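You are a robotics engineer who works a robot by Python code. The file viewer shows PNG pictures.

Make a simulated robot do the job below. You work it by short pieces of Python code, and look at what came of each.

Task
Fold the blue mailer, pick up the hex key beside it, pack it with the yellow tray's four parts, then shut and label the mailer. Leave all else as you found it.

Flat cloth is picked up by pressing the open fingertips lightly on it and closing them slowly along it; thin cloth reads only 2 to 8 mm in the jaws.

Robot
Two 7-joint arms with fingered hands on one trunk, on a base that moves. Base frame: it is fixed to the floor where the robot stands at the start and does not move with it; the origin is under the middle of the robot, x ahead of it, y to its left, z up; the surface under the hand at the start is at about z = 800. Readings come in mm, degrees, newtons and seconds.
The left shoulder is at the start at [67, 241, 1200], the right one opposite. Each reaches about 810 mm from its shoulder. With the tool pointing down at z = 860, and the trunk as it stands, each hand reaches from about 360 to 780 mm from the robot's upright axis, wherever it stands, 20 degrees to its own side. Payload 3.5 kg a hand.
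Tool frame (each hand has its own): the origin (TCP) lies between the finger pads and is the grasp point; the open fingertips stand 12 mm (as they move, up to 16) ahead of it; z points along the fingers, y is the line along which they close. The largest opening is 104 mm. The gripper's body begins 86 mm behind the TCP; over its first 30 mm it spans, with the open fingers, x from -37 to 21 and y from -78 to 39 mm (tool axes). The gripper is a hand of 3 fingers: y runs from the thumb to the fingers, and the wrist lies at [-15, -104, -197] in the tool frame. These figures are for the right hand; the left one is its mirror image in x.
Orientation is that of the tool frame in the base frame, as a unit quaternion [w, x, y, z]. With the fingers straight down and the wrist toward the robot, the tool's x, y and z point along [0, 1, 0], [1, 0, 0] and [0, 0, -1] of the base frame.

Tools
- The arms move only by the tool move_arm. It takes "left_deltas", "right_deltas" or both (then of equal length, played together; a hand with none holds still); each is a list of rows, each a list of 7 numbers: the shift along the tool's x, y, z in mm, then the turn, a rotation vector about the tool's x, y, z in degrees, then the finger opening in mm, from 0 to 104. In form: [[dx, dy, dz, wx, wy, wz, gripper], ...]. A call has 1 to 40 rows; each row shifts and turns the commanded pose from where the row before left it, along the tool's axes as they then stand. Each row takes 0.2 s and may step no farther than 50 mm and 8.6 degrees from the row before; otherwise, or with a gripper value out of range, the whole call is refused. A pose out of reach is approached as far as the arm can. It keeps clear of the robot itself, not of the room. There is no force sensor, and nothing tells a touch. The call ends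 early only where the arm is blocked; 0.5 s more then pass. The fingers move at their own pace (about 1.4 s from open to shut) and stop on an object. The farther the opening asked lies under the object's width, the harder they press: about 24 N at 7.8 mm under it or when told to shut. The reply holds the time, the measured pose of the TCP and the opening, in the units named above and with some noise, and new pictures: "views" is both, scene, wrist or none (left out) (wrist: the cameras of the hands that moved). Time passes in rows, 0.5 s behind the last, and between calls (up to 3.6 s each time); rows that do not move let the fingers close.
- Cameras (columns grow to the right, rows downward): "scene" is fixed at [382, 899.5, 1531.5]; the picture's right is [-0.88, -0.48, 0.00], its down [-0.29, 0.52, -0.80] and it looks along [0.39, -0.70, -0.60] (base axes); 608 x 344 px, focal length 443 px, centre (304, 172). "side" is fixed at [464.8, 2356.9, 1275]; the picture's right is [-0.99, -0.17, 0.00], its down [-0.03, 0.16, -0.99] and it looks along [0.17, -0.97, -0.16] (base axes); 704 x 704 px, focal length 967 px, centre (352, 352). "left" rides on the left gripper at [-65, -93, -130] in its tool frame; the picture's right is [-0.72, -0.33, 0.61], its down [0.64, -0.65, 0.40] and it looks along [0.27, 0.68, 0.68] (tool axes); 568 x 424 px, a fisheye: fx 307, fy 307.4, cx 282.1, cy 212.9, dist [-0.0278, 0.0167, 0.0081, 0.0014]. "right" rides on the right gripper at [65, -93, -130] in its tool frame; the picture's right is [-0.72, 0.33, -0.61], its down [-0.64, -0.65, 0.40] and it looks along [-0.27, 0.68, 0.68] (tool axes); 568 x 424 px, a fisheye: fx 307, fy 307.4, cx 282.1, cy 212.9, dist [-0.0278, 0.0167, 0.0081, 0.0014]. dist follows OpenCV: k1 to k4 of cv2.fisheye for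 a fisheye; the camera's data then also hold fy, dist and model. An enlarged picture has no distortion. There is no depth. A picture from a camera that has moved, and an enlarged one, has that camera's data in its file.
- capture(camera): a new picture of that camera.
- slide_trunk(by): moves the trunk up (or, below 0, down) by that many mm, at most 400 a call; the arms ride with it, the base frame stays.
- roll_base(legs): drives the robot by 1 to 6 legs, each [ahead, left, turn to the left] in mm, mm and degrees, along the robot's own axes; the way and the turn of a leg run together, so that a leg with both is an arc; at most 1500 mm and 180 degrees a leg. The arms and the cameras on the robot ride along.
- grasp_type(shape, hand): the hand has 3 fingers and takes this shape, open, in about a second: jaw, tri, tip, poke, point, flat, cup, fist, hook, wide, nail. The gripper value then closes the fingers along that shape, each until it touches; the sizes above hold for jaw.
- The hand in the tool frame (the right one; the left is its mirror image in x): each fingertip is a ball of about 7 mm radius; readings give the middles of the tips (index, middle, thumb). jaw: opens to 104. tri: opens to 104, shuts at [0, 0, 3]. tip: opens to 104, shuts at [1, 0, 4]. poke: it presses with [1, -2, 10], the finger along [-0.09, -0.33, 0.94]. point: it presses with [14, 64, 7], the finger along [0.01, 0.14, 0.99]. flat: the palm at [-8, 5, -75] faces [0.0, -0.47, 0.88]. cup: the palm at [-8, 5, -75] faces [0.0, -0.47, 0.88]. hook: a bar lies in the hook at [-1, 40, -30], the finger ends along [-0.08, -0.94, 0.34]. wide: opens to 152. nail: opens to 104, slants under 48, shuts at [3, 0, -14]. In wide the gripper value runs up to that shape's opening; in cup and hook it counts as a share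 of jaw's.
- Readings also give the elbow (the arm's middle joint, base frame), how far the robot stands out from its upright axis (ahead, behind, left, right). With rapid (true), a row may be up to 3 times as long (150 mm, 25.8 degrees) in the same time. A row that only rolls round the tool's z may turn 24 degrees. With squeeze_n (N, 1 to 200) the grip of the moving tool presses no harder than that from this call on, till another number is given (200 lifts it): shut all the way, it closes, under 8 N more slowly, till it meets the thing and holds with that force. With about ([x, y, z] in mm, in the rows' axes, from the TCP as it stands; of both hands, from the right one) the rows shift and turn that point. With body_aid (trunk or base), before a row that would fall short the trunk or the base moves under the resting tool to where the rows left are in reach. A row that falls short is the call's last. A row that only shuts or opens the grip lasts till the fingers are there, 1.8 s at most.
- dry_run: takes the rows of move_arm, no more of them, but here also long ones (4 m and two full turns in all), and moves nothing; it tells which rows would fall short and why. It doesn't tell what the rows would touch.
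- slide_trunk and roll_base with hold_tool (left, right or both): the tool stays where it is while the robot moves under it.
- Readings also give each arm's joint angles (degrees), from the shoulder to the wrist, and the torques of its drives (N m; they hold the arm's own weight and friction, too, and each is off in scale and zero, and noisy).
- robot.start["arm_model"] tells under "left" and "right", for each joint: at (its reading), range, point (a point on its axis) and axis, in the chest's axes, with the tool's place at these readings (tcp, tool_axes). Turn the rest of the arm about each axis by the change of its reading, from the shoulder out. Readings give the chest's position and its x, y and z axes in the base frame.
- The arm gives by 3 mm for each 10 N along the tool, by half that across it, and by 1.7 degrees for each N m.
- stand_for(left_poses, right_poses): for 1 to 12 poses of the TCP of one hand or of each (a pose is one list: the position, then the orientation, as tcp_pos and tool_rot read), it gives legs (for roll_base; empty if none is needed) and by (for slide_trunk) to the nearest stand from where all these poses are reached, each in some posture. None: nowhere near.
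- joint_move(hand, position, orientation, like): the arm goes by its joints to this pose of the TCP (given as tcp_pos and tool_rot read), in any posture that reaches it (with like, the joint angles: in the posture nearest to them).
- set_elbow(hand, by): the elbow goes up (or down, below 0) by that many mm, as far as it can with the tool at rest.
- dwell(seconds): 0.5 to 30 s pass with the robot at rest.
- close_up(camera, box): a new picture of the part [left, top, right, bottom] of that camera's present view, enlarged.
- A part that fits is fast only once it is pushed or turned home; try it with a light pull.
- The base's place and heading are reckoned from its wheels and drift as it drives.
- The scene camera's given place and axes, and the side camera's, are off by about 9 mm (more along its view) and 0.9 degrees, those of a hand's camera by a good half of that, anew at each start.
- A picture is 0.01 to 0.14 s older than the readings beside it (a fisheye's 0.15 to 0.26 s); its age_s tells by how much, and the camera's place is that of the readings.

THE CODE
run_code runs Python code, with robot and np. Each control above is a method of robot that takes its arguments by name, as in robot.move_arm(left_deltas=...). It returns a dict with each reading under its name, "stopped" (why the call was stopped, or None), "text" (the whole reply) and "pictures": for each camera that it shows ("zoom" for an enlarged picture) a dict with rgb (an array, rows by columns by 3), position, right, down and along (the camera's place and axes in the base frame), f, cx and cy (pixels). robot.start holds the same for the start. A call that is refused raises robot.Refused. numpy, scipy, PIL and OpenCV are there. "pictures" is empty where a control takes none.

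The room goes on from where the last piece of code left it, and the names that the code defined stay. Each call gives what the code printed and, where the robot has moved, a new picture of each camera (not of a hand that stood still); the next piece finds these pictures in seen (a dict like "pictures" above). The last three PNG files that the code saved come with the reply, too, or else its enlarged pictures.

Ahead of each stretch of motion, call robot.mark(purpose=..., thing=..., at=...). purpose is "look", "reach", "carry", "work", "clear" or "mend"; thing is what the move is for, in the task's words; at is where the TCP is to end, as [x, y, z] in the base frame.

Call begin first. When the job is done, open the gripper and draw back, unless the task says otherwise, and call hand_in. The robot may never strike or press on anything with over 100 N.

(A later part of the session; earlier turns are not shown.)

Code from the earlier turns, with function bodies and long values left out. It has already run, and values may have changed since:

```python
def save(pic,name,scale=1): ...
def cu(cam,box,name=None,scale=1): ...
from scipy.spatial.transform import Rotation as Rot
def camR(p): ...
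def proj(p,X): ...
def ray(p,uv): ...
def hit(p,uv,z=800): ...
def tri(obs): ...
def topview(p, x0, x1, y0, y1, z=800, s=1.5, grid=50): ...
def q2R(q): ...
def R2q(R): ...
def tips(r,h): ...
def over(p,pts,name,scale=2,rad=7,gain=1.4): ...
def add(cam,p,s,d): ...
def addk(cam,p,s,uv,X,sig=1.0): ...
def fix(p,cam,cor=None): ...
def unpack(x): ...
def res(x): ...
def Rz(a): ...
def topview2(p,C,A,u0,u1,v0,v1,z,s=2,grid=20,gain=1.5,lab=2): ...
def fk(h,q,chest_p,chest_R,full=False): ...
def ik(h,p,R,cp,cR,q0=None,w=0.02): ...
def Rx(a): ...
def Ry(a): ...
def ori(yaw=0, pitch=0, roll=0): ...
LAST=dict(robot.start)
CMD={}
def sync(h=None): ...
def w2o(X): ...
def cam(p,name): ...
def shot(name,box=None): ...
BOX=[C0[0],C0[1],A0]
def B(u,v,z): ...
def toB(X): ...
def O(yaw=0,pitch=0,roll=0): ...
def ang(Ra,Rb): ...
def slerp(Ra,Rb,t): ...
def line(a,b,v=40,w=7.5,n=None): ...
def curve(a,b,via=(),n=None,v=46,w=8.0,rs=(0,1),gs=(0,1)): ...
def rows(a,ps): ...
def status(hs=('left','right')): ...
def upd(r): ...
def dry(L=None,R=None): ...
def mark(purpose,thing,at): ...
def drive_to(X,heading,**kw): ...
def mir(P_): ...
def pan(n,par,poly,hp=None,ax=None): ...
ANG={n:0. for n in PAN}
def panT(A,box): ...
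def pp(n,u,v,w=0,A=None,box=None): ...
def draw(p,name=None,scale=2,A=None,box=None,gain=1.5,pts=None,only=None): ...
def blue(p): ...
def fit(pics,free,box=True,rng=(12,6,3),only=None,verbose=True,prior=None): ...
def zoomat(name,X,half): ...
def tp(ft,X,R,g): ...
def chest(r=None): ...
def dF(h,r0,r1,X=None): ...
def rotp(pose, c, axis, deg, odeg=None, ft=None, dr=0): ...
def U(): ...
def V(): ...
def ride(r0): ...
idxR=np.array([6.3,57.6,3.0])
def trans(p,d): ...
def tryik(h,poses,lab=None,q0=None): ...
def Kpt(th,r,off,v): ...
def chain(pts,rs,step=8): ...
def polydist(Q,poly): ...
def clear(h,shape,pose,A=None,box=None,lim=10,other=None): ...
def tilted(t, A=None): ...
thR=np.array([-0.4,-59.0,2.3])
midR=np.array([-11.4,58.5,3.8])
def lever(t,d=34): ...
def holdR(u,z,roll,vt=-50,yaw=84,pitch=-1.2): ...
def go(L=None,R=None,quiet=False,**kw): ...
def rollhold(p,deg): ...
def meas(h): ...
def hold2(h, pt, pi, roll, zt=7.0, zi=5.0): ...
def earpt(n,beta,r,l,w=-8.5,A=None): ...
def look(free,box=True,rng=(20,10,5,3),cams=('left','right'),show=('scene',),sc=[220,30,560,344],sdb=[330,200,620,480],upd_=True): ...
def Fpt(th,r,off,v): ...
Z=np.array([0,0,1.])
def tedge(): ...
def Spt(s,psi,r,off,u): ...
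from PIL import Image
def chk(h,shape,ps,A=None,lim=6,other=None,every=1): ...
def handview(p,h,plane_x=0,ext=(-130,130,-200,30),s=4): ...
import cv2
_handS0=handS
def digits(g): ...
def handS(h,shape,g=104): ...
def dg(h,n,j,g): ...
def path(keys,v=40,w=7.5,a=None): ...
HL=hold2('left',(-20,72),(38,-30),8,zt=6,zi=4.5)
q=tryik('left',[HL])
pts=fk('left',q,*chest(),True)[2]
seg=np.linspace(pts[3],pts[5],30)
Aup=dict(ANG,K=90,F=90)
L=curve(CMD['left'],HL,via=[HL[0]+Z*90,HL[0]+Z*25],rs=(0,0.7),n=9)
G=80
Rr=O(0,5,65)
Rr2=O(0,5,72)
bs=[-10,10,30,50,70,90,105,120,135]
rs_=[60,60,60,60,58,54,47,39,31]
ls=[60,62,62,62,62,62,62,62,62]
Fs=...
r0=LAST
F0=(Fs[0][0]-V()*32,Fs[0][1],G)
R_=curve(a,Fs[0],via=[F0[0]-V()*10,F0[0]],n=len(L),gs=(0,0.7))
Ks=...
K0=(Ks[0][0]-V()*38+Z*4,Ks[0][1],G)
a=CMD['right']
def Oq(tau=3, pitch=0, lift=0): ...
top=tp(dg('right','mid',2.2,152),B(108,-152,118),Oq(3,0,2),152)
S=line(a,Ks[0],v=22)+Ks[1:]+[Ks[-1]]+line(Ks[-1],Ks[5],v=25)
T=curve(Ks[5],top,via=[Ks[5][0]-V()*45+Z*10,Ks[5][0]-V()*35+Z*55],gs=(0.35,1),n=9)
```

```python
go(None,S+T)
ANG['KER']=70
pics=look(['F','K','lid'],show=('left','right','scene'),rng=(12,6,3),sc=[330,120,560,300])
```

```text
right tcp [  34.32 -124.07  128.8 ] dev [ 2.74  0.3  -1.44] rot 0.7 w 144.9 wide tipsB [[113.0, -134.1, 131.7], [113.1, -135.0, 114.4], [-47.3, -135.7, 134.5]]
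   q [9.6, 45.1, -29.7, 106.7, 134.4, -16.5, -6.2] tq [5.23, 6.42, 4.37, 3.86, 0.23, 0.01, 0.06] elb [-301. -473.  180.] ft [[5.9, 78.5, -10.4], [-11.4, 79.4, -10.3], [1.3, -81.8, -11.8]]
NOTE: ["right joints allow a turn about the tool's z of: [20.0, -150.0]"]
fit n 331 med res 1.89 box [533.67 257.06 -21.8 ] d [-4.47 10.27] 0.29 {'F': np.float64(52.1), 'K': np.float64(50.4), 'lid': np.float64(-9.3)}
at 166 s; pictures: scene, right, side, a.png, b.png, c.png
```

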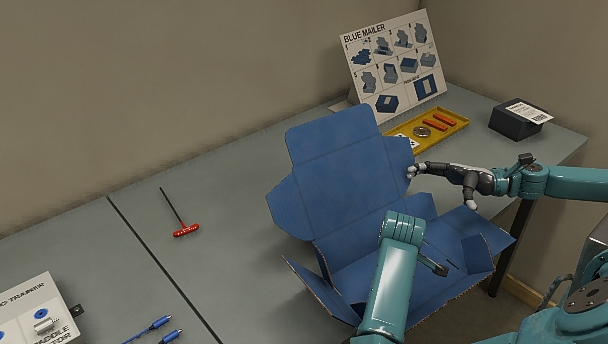

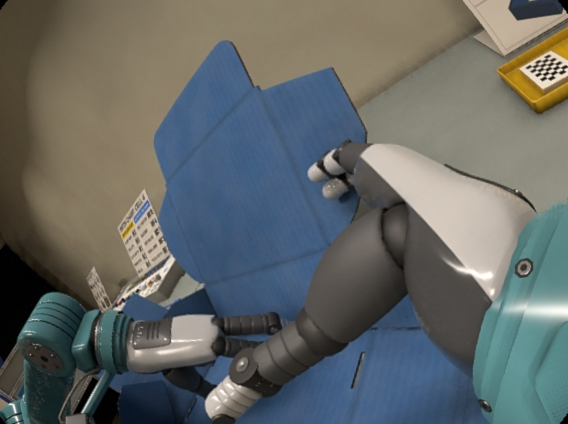

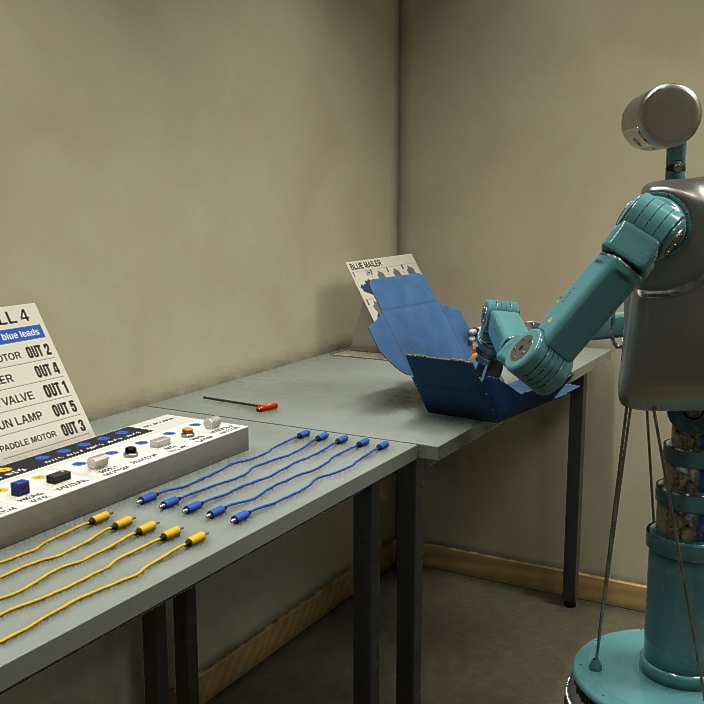

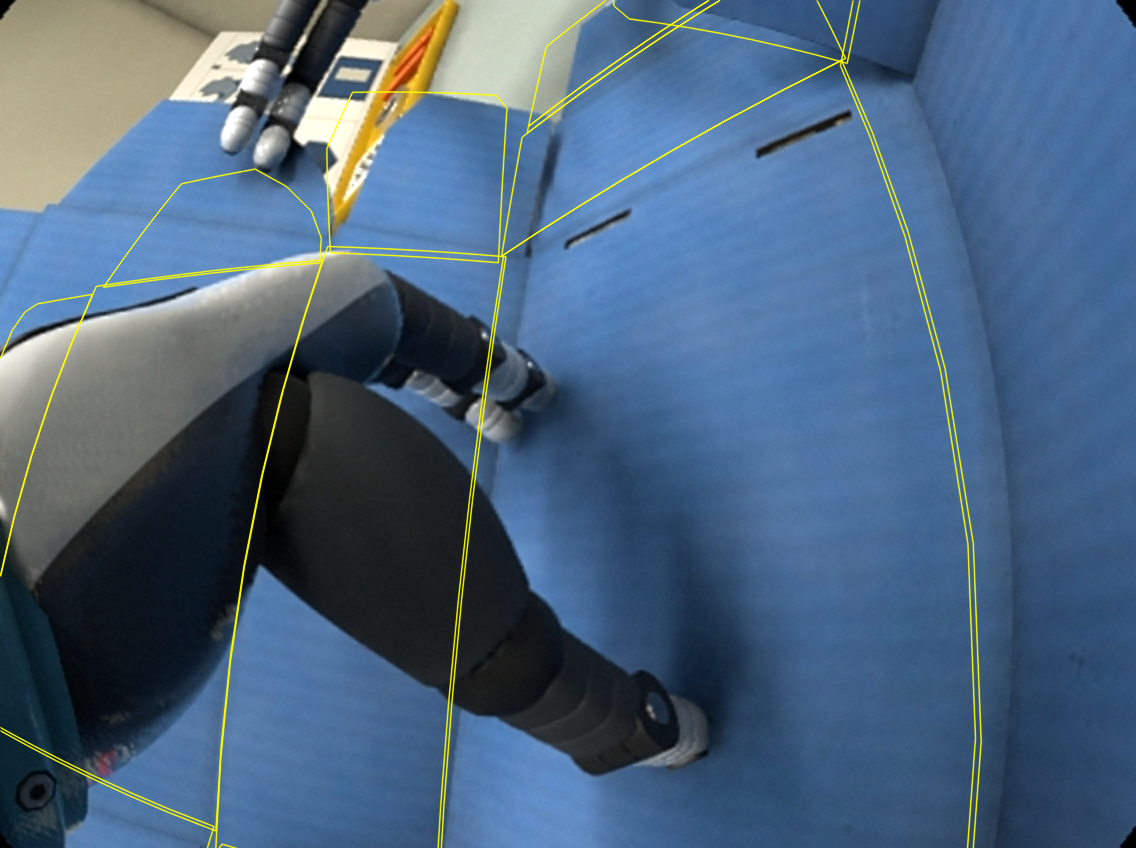

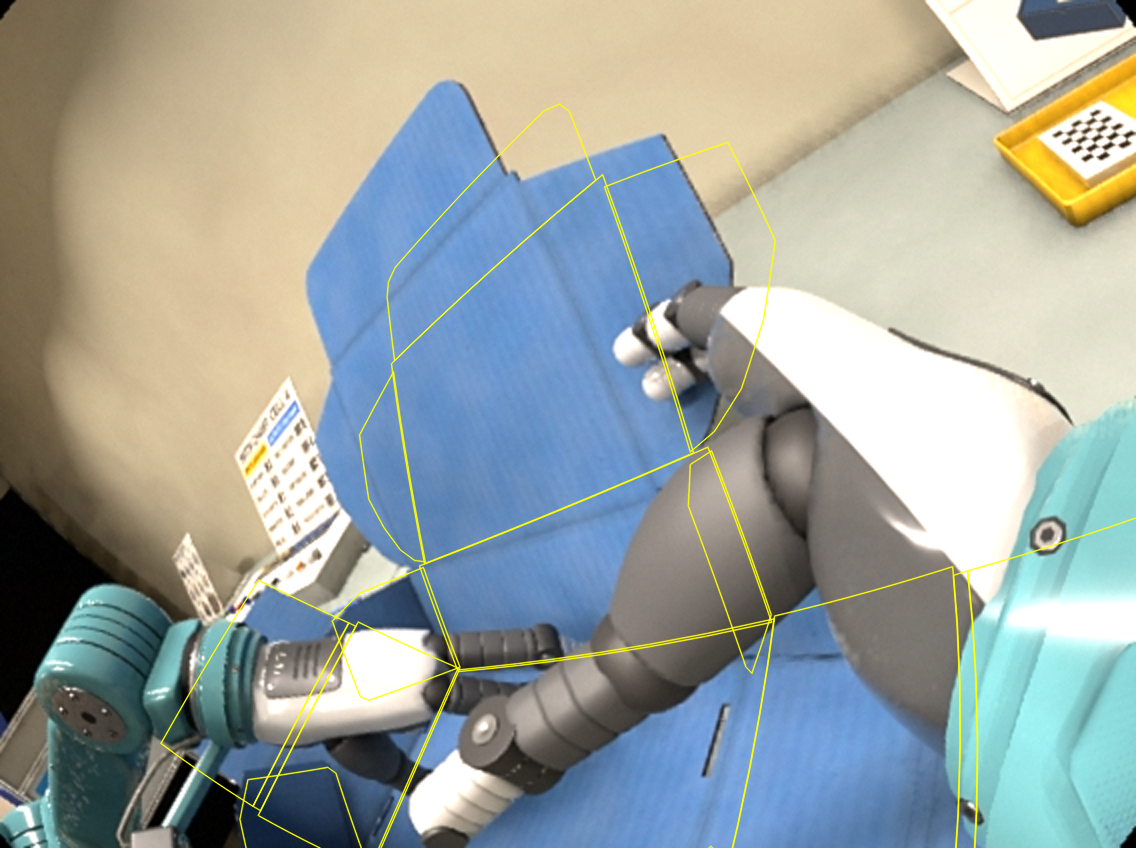

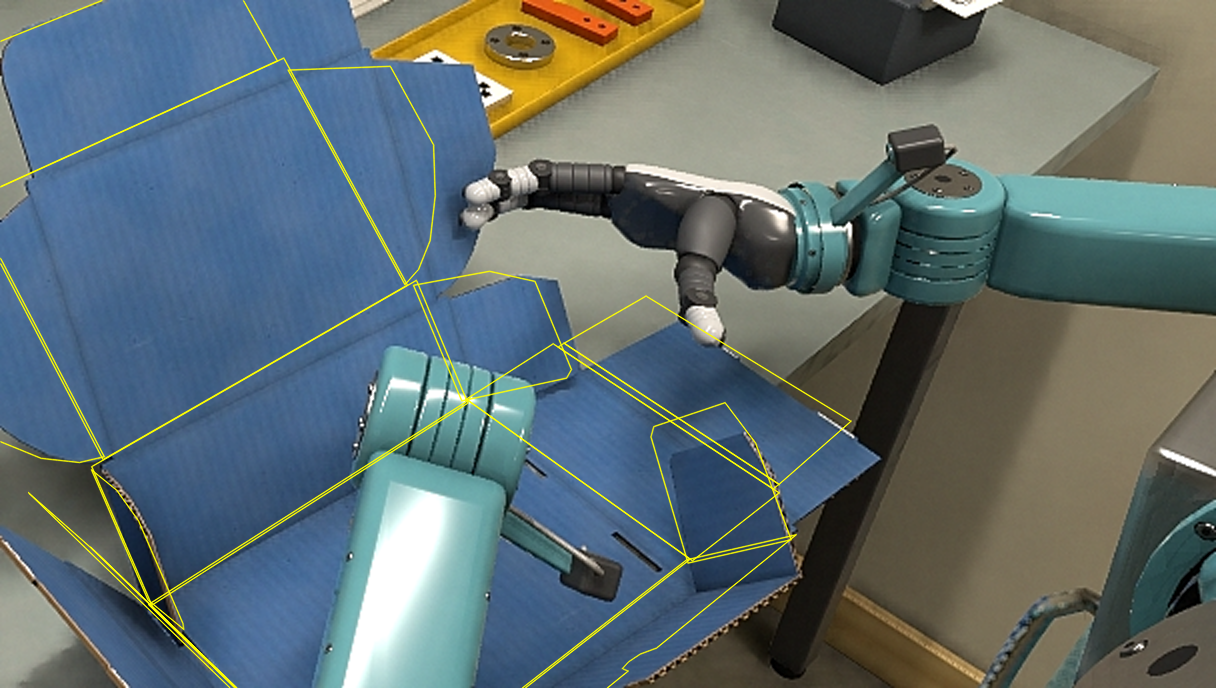

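```python
BOX[:]=list(B(-18,-12,0)[:2])+[BOX[2]-3]; ANG.update(K=60,lid=0,KER=10,F=50)
pics=look(['F','K','lid','SL','SR'],show=('left','right'),rng=(25,14,8,4,3))
z1=zoomat('left',B(82,-170,5),60); z2=zoomat('scene',B(82,-170,15),30)
Image.fromarray(np.vstack([cv2.resize(z1['rgb'],(900,int(900*z1['rgb'].shape[0]/z1['rgb'].shape[1]))),cv2.resize(z2['rgb'],(900,int(900*z2['rgb'].shape[0]/z2['rgb'].shape[1])))])).save('c.png'); status()
```

```text
fit n 892 med res 0.60 box [528.97 269.73 -25.99] d [ 7.76 22.45] -1.18 {'F': np.float64(52.8), 'K': np.float64(56.2), 'lid': np.float64(0.7), 'SL': np.float64(54.5), 'SR': np.float64(0.4)}
left tcp [25.36 -3.8  12.7 ] dev [ 2.31 -5.67  4.41] rot 0.9 w 94.0 jaw tipsB [[56.6, -54.9, 9.7], [70.0, -45.2, 11.0], [-8.6, 43.1, 11.0]]
   q [38.2, 23.1, -55.5, 106.6, 33.1, -65.6, -3.7] tq [6.41, 3.65, 0.88, -0.58, -0.27, -1.24, -0.08] elb [-234.  280.  164.] ft [[-5.8, 59.6, 3.1], [10.7, 59.8, 4.2], [0.5, -57.9, 0.9]]
right tcp [  57.61 -140.71  128.8 ] dev [ 2.71  0.48 -1.44] rot 0.7 w 144.9 wide tipsB [[136.8, -145.4, 131.7], [137.0, -146.3, 114.4], [-23.0, -157.9, 134.5]]
   q [9.6, 45.1, -29.7, 106.7, 134.4, -16.5, -6.2] tq [5.23, 6.42, 4.37, 3.86, 0.23, 0.01, 0.06] elb [-254. -511.  180.] ft [[5.9, 78.5, -10.4], [-11.4, 79.4, -10.3], [1.3, -81.8, -11.8]]
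at 171 s; pictures: a.png, b.png, c.png
```

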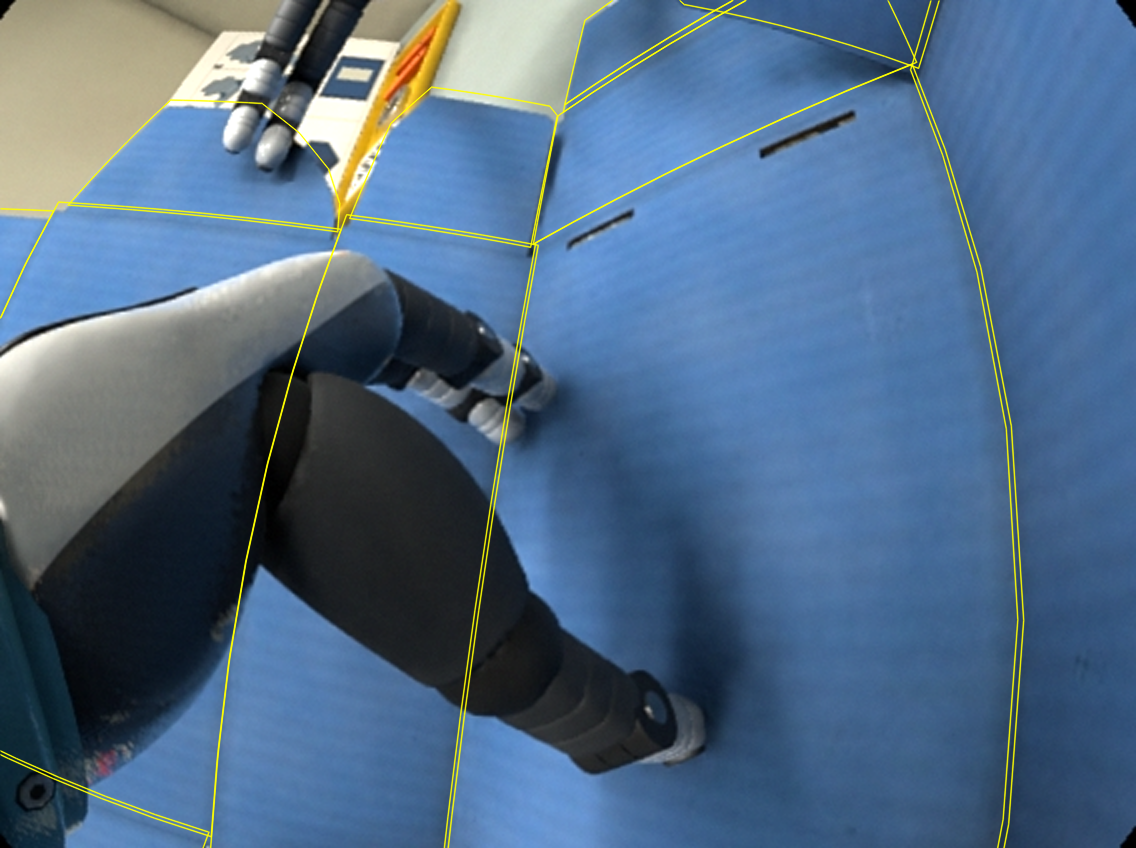

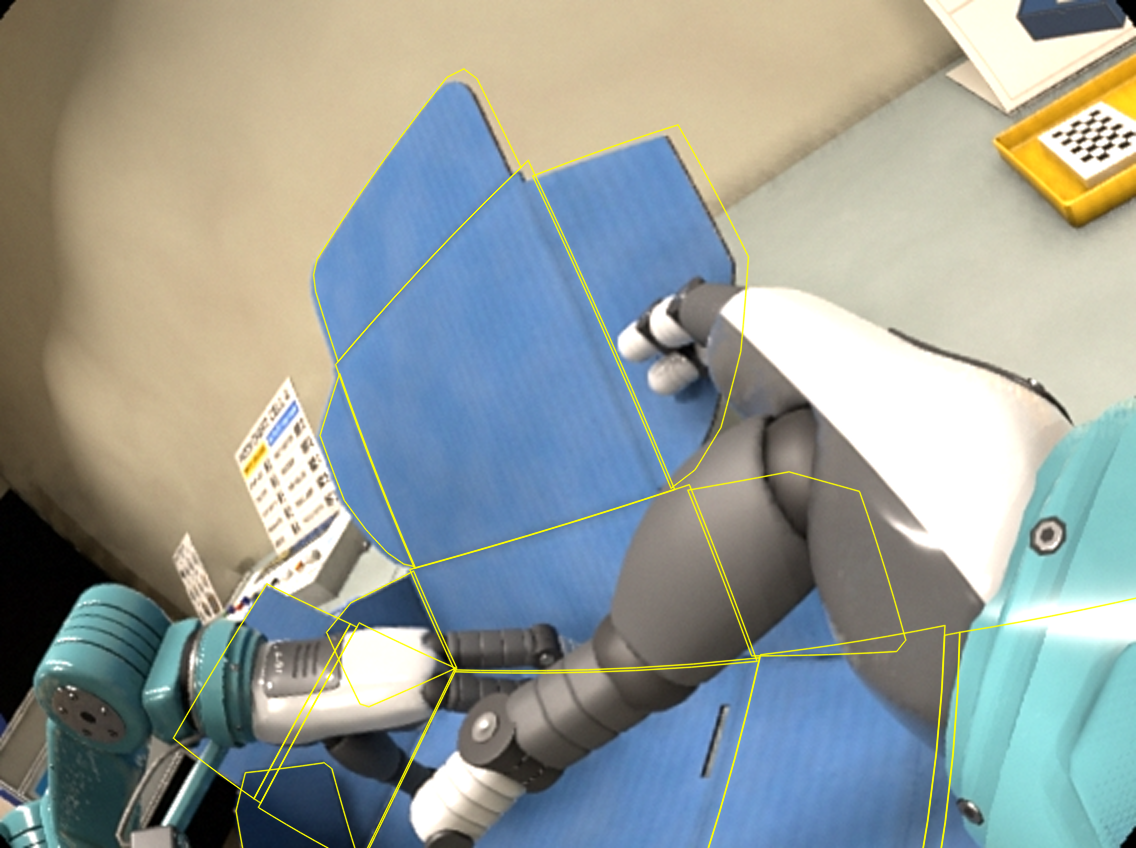

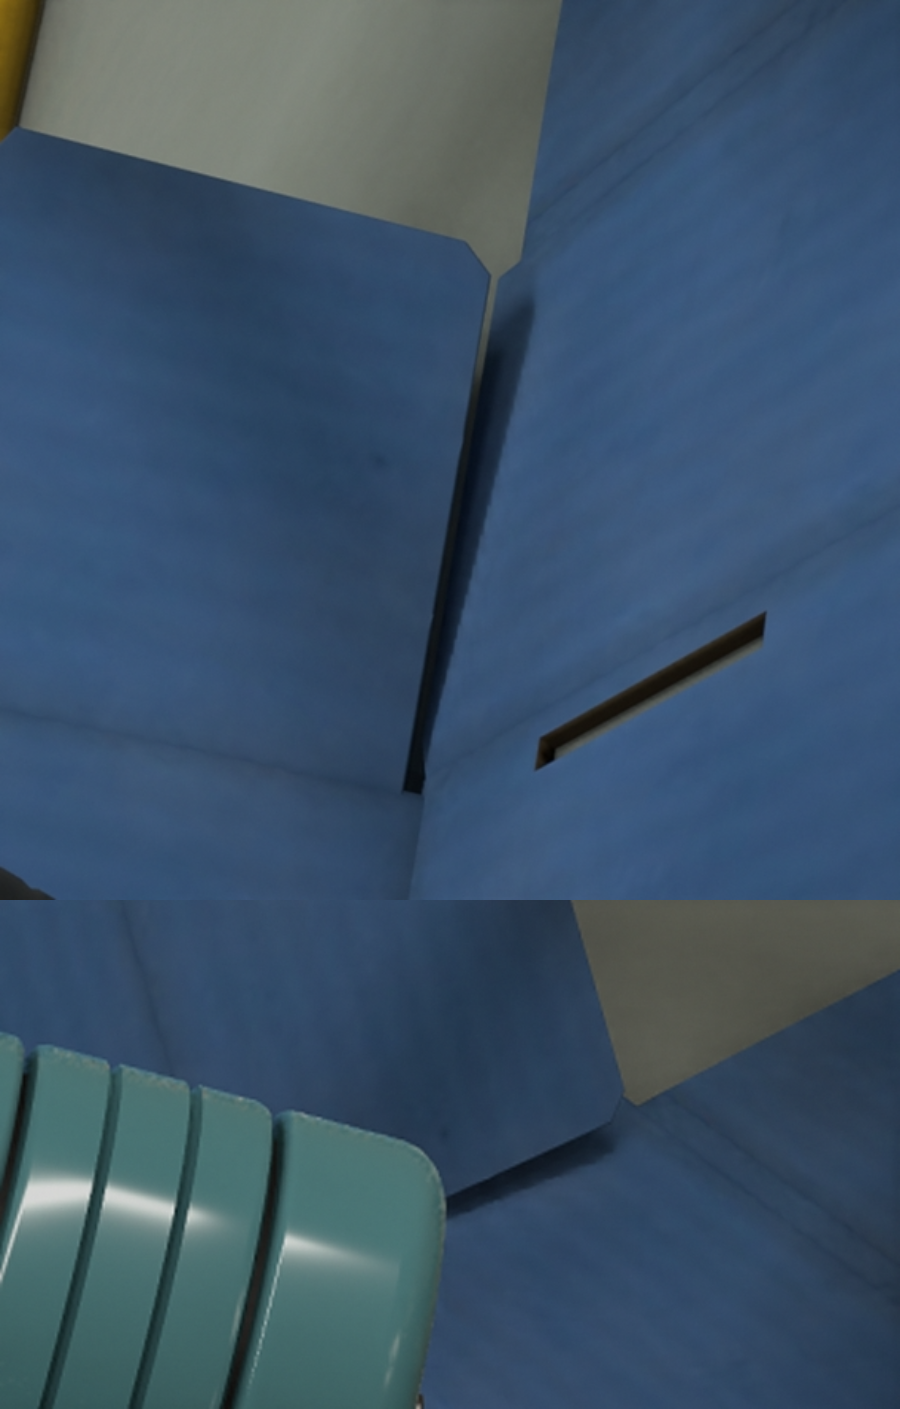

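```python
ANG.update(KER=11,FER=68); pics=look(['F','K','lid','SL','DR'],show=(),rng=(8,4,3)); ANG['DR']=0; tedge()
HL=hold2('left',(3,52),(36,-60),8,zt=3.5,zi=1.5)
q=tryik('left',[HL]); pts=fk('left',q,*chest(),True)[2]
seg=np.linspace(pts[3],pts[5],30); print('forearm-corner',min(np.linalg.norm(seg-pp('IL',-76,300),axis=1)))
print(clear('left','jaw',HL,dict(ANG,K=90,F=90),lim=20))
a=CMD['left']; L=curve(a,HL,via=[a[0]+Z*32,HL[0]+Z*32],rs=(0.2,0.8),n=8)
def Rw(th,pitch=0):
    t=np.radians(th); d=U()*np.cos(t)+Z*np.sin(t); M=np.c_[d,np.cross(V(),d),V()]
    return M@Rot.from_rotvec([np.radians(-pitch),0,0]).as_matrix()
G=80; fm=(dg('right','idx',3,G)+dg('right','mid',3,G))/2
bs=[-2,15,35,55,75,92,107,122,136]; rs_=[46,46,45,44,43,42,39,35,31]; ths=[56,57,60,61,61,60,58,56,54]
Ks=[tp(fm,earpt('KER',b_,r_,60,-8.5,dict(ANG,K=t_)),Rw(60,5),G) for b_,r_,t_ in zip(bs,rs_,ths)]
for b_,t_,p in zip(bs,ths,Ks): print(b_,toB(p[0]).round(),clear('right','wide',p,dict(ANG,K=t_,KER=max(b_,11)),lim=8,other=('left','jaw',HL)))
b=CMD['right']; K0=Ks[0][0]-V()*40
R_=curve(b,Ks[0],via=[b[0]-V()*110-U()*10,K0-V()*50+Z*5,K0],gs=(0,0.6),rs=(0.1,0.8),n=12)
chk('right','wide',R_,lim=8); tryik('right',Ks[::2]); dry(L,R_+Ks[1:])
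```

```text
fit n 883 med res 0.64 box [529.68 270.05 -26.17] d [0.5 0.6] -0.18 {'F': np.float64(52.4), 'K': np.float64(57.2), 'lid': np.float64(-0.7), 'SL': np.float64(54.5), 'DR': np.float64(-1.4)}
table edge u at v= [(-300, 4.5), (-130, -16.0), (0, -31.6), (130, -47.3), (300, -67.7)]
0 err 0.0 [ 42  24 -57 101  50 -63 -25] elb [-221.  287.  177.] wr [-25.  90. 203.]
forearm-corner 81.12958099942045
{'mid:base': -7.0, 'mid:table': -4.1, 'idx:base': -7.0, 'idx:table': -5.5, 'thb:base': -7.3, 'thb:table': -4.3}
-2 [  77. -186.   59.] {}
15 [  61. -187.   70.] {'mid:KER': 0.7, 'idx:KER': -0.7}
35 [  41. -181.   80.] {'mid:KER': 0.1, 'idx:KER': -0.1}
55 [  25. -168.   87.] {'mid:KER': -0.1, 'idx:KER': 0.1}
75 [  14. -150.   92.] {'mid:KER': -0.3, 'idx:KER': 0.3}
92 [  11. -133.   94.] {'mid:KER': -0.4, 'idx:KER': 0.4}
107 [  12. -117.   92.] {'mid:KER': -0.5, 'idx:KER': 0.5}
122 [  16. -102.   87.] {'mid:KER': -0.8, 'idx:KER': 0.8}
136 [ 22. -89.  80.] {'mid:KER': -1.2, 'mid:o_mid': 17.1, 'idx:KER': 1.2}
0 err 0.0 [ 19  56 -48 102 146  -5  13] elb [-226. -544.  222.] wr [ -36. -374.  107.]
1 err 0.0 [ 14  61 -47 113 146   1  13] elb [-241. -561.  239.] wr [ -72. -368.  127.]
2 err 0.0 [ 17  61 -55 120 148  10  10] elb [-235. -560.  240.] wr [ -98. -338.  139.]
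3 err 0.0 [ 24  57 -62 121 153  16   5] elb [-216. -544.  227.] wr [-100. -305.  139.]
4 err 0.0 [ 28  51 -66 116 154  18   3] elb [-201. -521.  209.] wr [ -91. -277.  128.]
dry 20 rows: every row is in reach
left fingertips at the last pose, as now bent (base frame): [[535.0, 198.0, 799.0], [552.0, 196.0, 800.0], [553.0, 311.0, 802.0]]
right fingertips at the last pose, as now bent (base frame): [[567.0, 129.0, 843.0], [561.0, 133.0, 828.0], [444.0, 205.0, 922.0]]
at 175 s; pictures: scene, side, 307_zoom.png, 308_zoom.png
```

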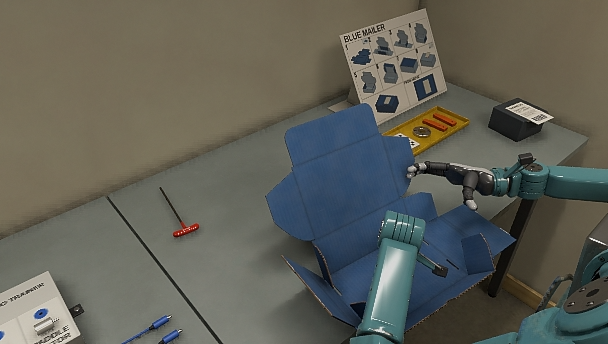

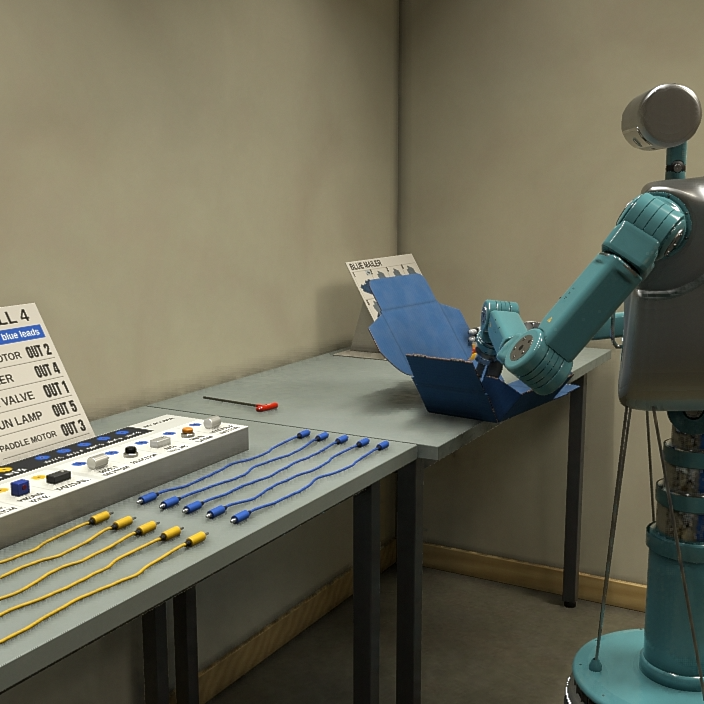

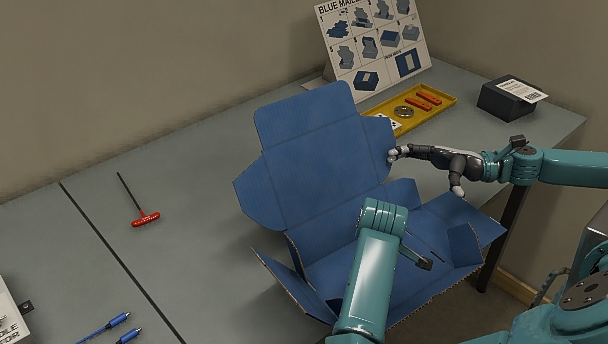

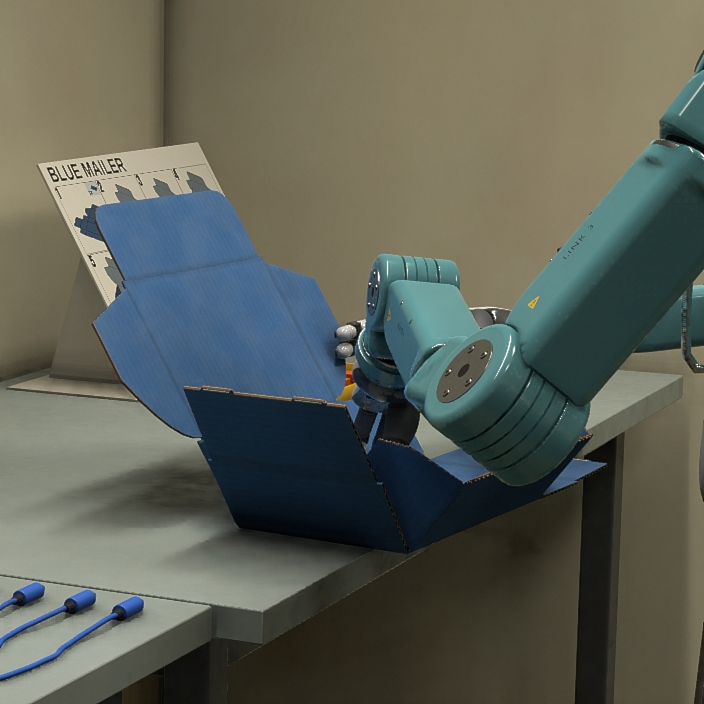

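```python
a=CMD['left']; m=meas('left')
up=(a[0]+Z*9.5,a[1],104.)
print(toB(up[0]+up[1]@(midR*[-1,1,1])),toB(up[0]+up[1]@(idxR*[-1,1,1])),toB(up[0]+up[1]@(thR*[-1,1,1])))
end=(up[0]+U()*42,up[1],104.)
pre=(HL[0]+U()*30+Z*24,HL[1],104.)
L=[up,up]+line(up,end,v=11)+curve(end,pre,via=[end[0]-U()*8+Z*18],n=5)
b=CMD['right']; K0=(Ks[0][0]-V()*62+U()*35+Z*12,Ks[0][1],G)
R_=curve(b,K0,via=[b[0]-V()*115-U()*5,K0[0]-V()*25+Z*35],gs=(0,0.6),rs=(0.1,0.9),n=len(L))
chk('right','wide',R_,lim=8)
mark('mend','blue mailer (nudge it back onto the table)',end[0])
dry(L,R_); go(L,R_)
BOX[:]=list(B(30,0,0)[:2])+[BOX[2]+5]
pics=look(['F','K','lid','SL'],show=('left','right'),rng=(25,14,8,4,3)); tedge()
```

```text
[ 67.03 -38.45  15.68] [ 52.36 -48.29  14.01] [-12.2   49.03  15.5 ]
dry 11 rows: every row is in reach
left fingertips at the last pose, as now bent (base frame): [[562.0, 184.0, 822.0], [579.0, 183.0, 824.0], [580.0, 298.0, 826.0]]
right fingertips at the last pose, as now bent (base frame): [[578.0, -53.0, 834.0], [571.0, -49.0, 819.0], [454.0, 23.0, 913.0]]
left tcp [52.46 -5.59 26.4 ] dev [ 0.32 -1.77 -3.13] rot 0.2 w 95.7 jaw tipsB [[67.4, -63.5, 22.3], [82.8, -57.5, 24.1], [32.7, 51.3, 25.5]]
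   q [47.7, 21.8, -56.5, 96.2, 53.4, -64.8, -26.6] tq [13.84, 0.41, 3.1, 4.6, 0.18, 0.85, 0.16] elb [-195.  281.  191.] ft [[-5.8, 59.6, 3.1], [10.9, 59.1, 3.6], [0.2, -60.2, 1.2]]
right tcp [ 113.92 -248.37   70.3 ] dev [ 2.16 -0.16 -0.96] rot 0.9 w 83.7 wide tipsB [[157.7, -248.0, 51.6], [148.7, -249.1, 36.1], [72.8, -240.3, 93.3]]
   q [15.9, 56.7, -35.3, 93.6, 136.3, -20.2, 23.3] tq [6.13, 8.87, 5.06, 2.15, 0.28, 0.03, 0.16] elb [-233. -549.  226.] ft [[6.2, 47.0, 4.3], [-11.7, 47.2, 3.4], [-1.1, -47.6, 4.1]]
NOTE: ["left joints allow a turn about the tool's z of: [150.0, -100.0]", "right joints allow a turn about the tool's z of: [120.0, -90.0]"]
fit n 906 med res 0.62 box [551.07 250.53 -20.81] d [-2.89 -7.86] 0.36 {'F': np.float64(52.5), 'K': np.float64(56.3), 'lid': np.float64(-0.3), 'SL': np.float64(54.7)}
table edge u at v= [(-300, -50.1), (-130, -54.6), (0, -58.0), (130, -61.5), (300, -65.9)]
at 179 s; pictures: scene, right, left, side, a.png, b.png
```

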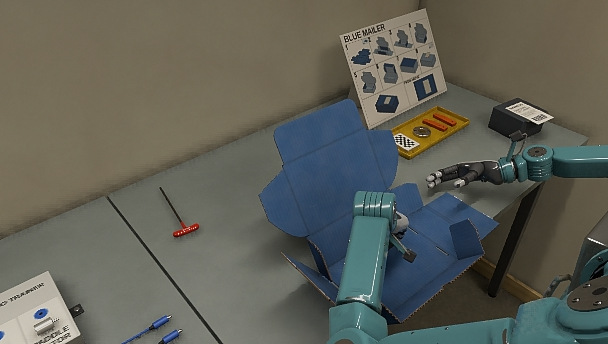

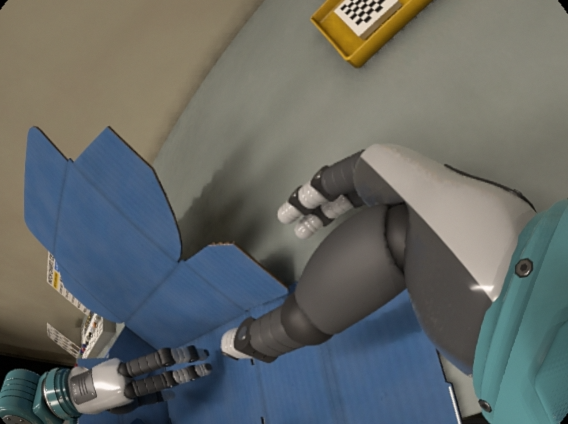

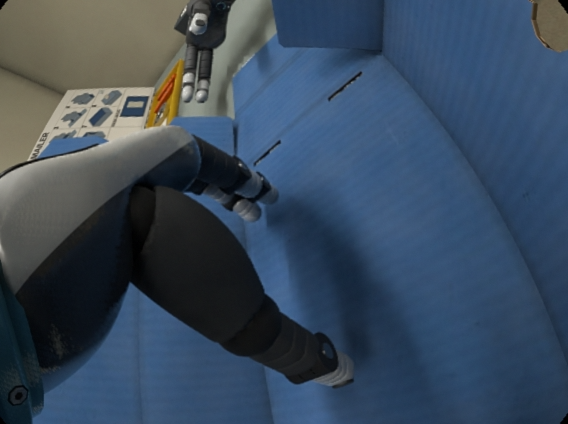

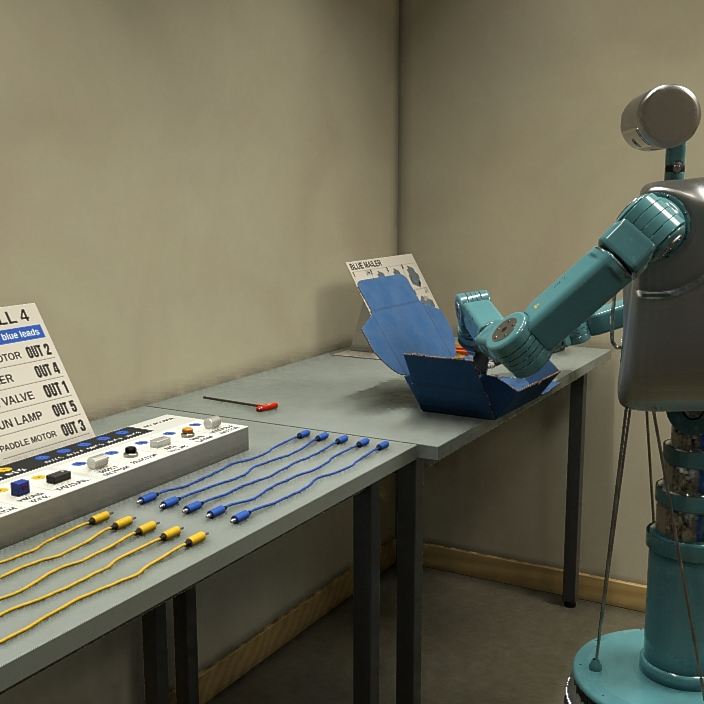

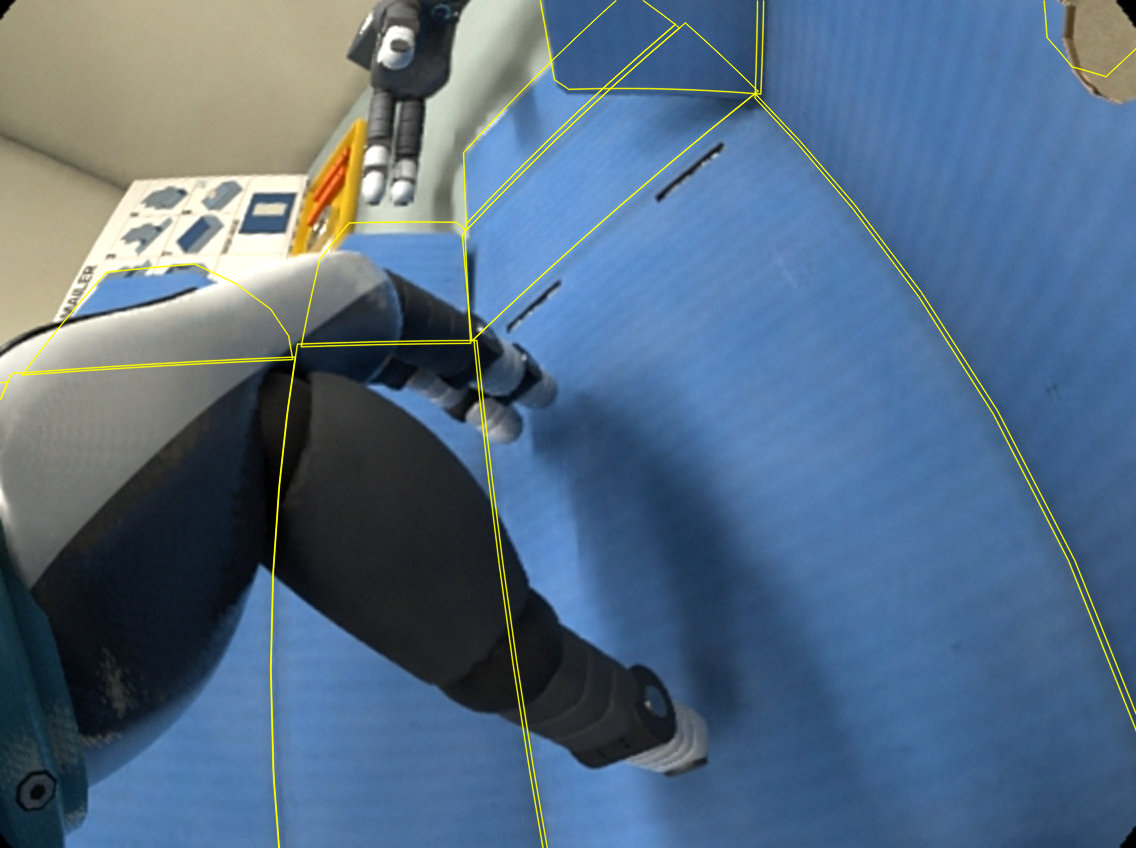

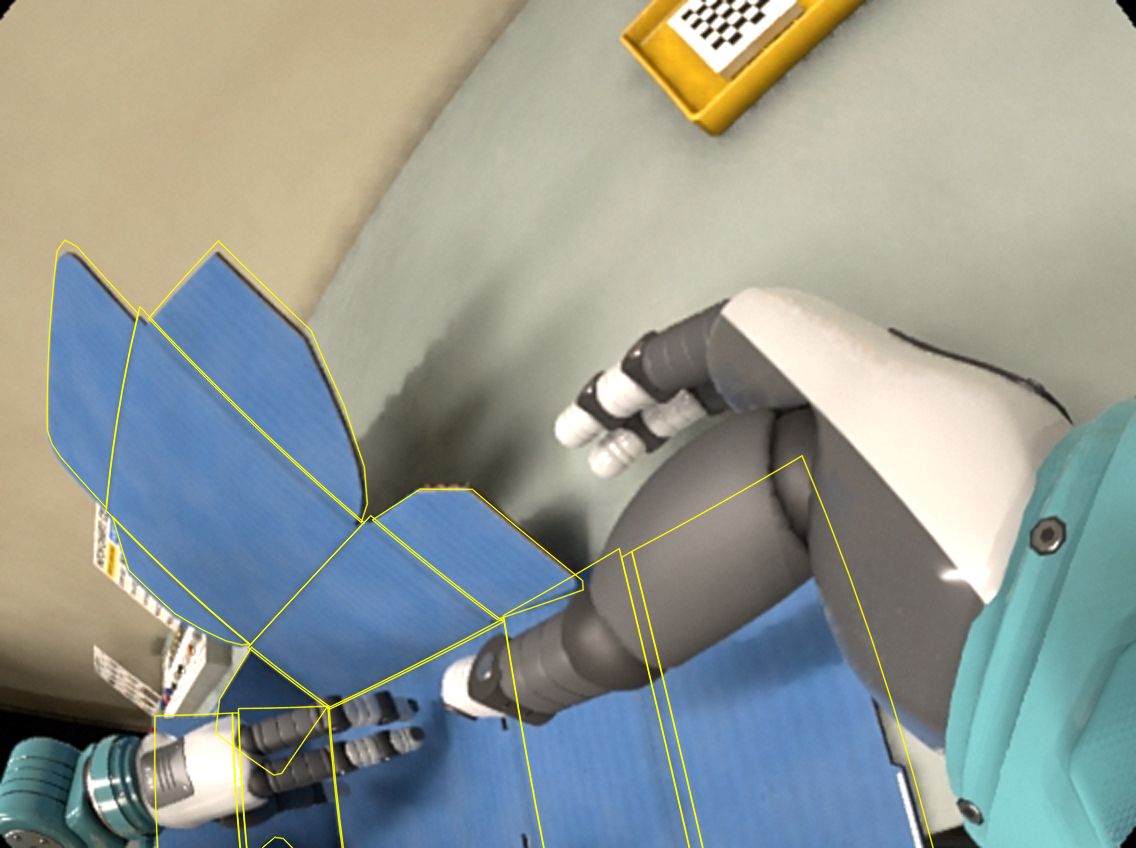

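```python
import copy
HL=hold2('left',(0,52),(32,-60),8,zt=4.5,zi=2.5)
a=CMD['left']; L=curve(a,HL,via=[HL[0]+Z*26],n=5)
Ks=[tp(fm,earpt('KER',b_,r_,60,-8.5,dict(ANG,K=t_)),Rw(60,5),G) for b_,r_,t_ in zip(bs,rs_,ths)]
b=CMD['right']; R_=curve(b,Ks[0],via=[Ks[0][0]-V()*35],n=5)
chk('right','wide',R_,lim=8)
r0=copy.deepcopy({k:v for k,v in LAST.items() if k!='pictures'})
mark('work','blue mailer (fold the right back ear in)',Ks[-1][0])
S=R_+path(Ks[1:4],v=14,a=Ks[0]); go(L,S)
print('F left',dF('left',r0,LAST).round(1))
ANG.update(KER=55,K=60)
pics=look(['F','K','lid'],show=('left','scene'),rng=(14,8,4,3),sc=[330,120,560,300])
```

```text
left tcp [19.4  -5.93 12.3 ] dev [ 0.72 -1.95  5.77] rot 1.5 w 95.6 jaw tipsB [[33.7, -64.1, 9.5], [49.3, -58.2, 11.6], [0.3, 51.1, 10.0]]
   q [44.2, 21.3, -56.7, 97.3, 46.8, -61.7, -21.1] tq [5.82, 0.53, -0.37, -0.5, -0.03, -0.66, 0.15] elb [-207.  302.  179.] ft [[-5.8, 59.6, 3.1], [10.9, 59.1, 3.6], [0.2, -60.2, 1.2]]
right tcp [  26.29 -169.02   86.3 ] dev [ 1.42 -1.1  -0.69] rot 0.4 w 82.4 wide tipsB [[70.2, -169.1, 67.8], [62.0, -170.6, 52.1], [-14.9, -160.5, 109.1]]
   q [23.6, 58.7, -50.6, 105.6, 125.8, -8.6, 35.3] tq [5.64, 6.54, 4.89, 2.4, 0.29, -0.02, 0.09] elb [-289. -514.  237.] ft [[6.2, 47.0, 4.3], [-11.5, 48.0, 2.9], [-1.1, -47.6, 4.1]]
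NOTE: ["left joints allow a turn about the tool's z of: [150.0, -90.0]", "right joints allow a turn about the tool's z of: [150.0, -120.0]"]
F left [  1.5  -4.1 -19.2]
fit n 819 med res 0.82 box [550.56 250.19 -20.64] d [-0.36 -0.5 ] 0.17 {'F': np.float64(52.8), 'K': np.float64(65.7), 'lid': np.float64(-0.7)}
at 182 s; pictures: scene, right, left, side, a.png, b.png
```

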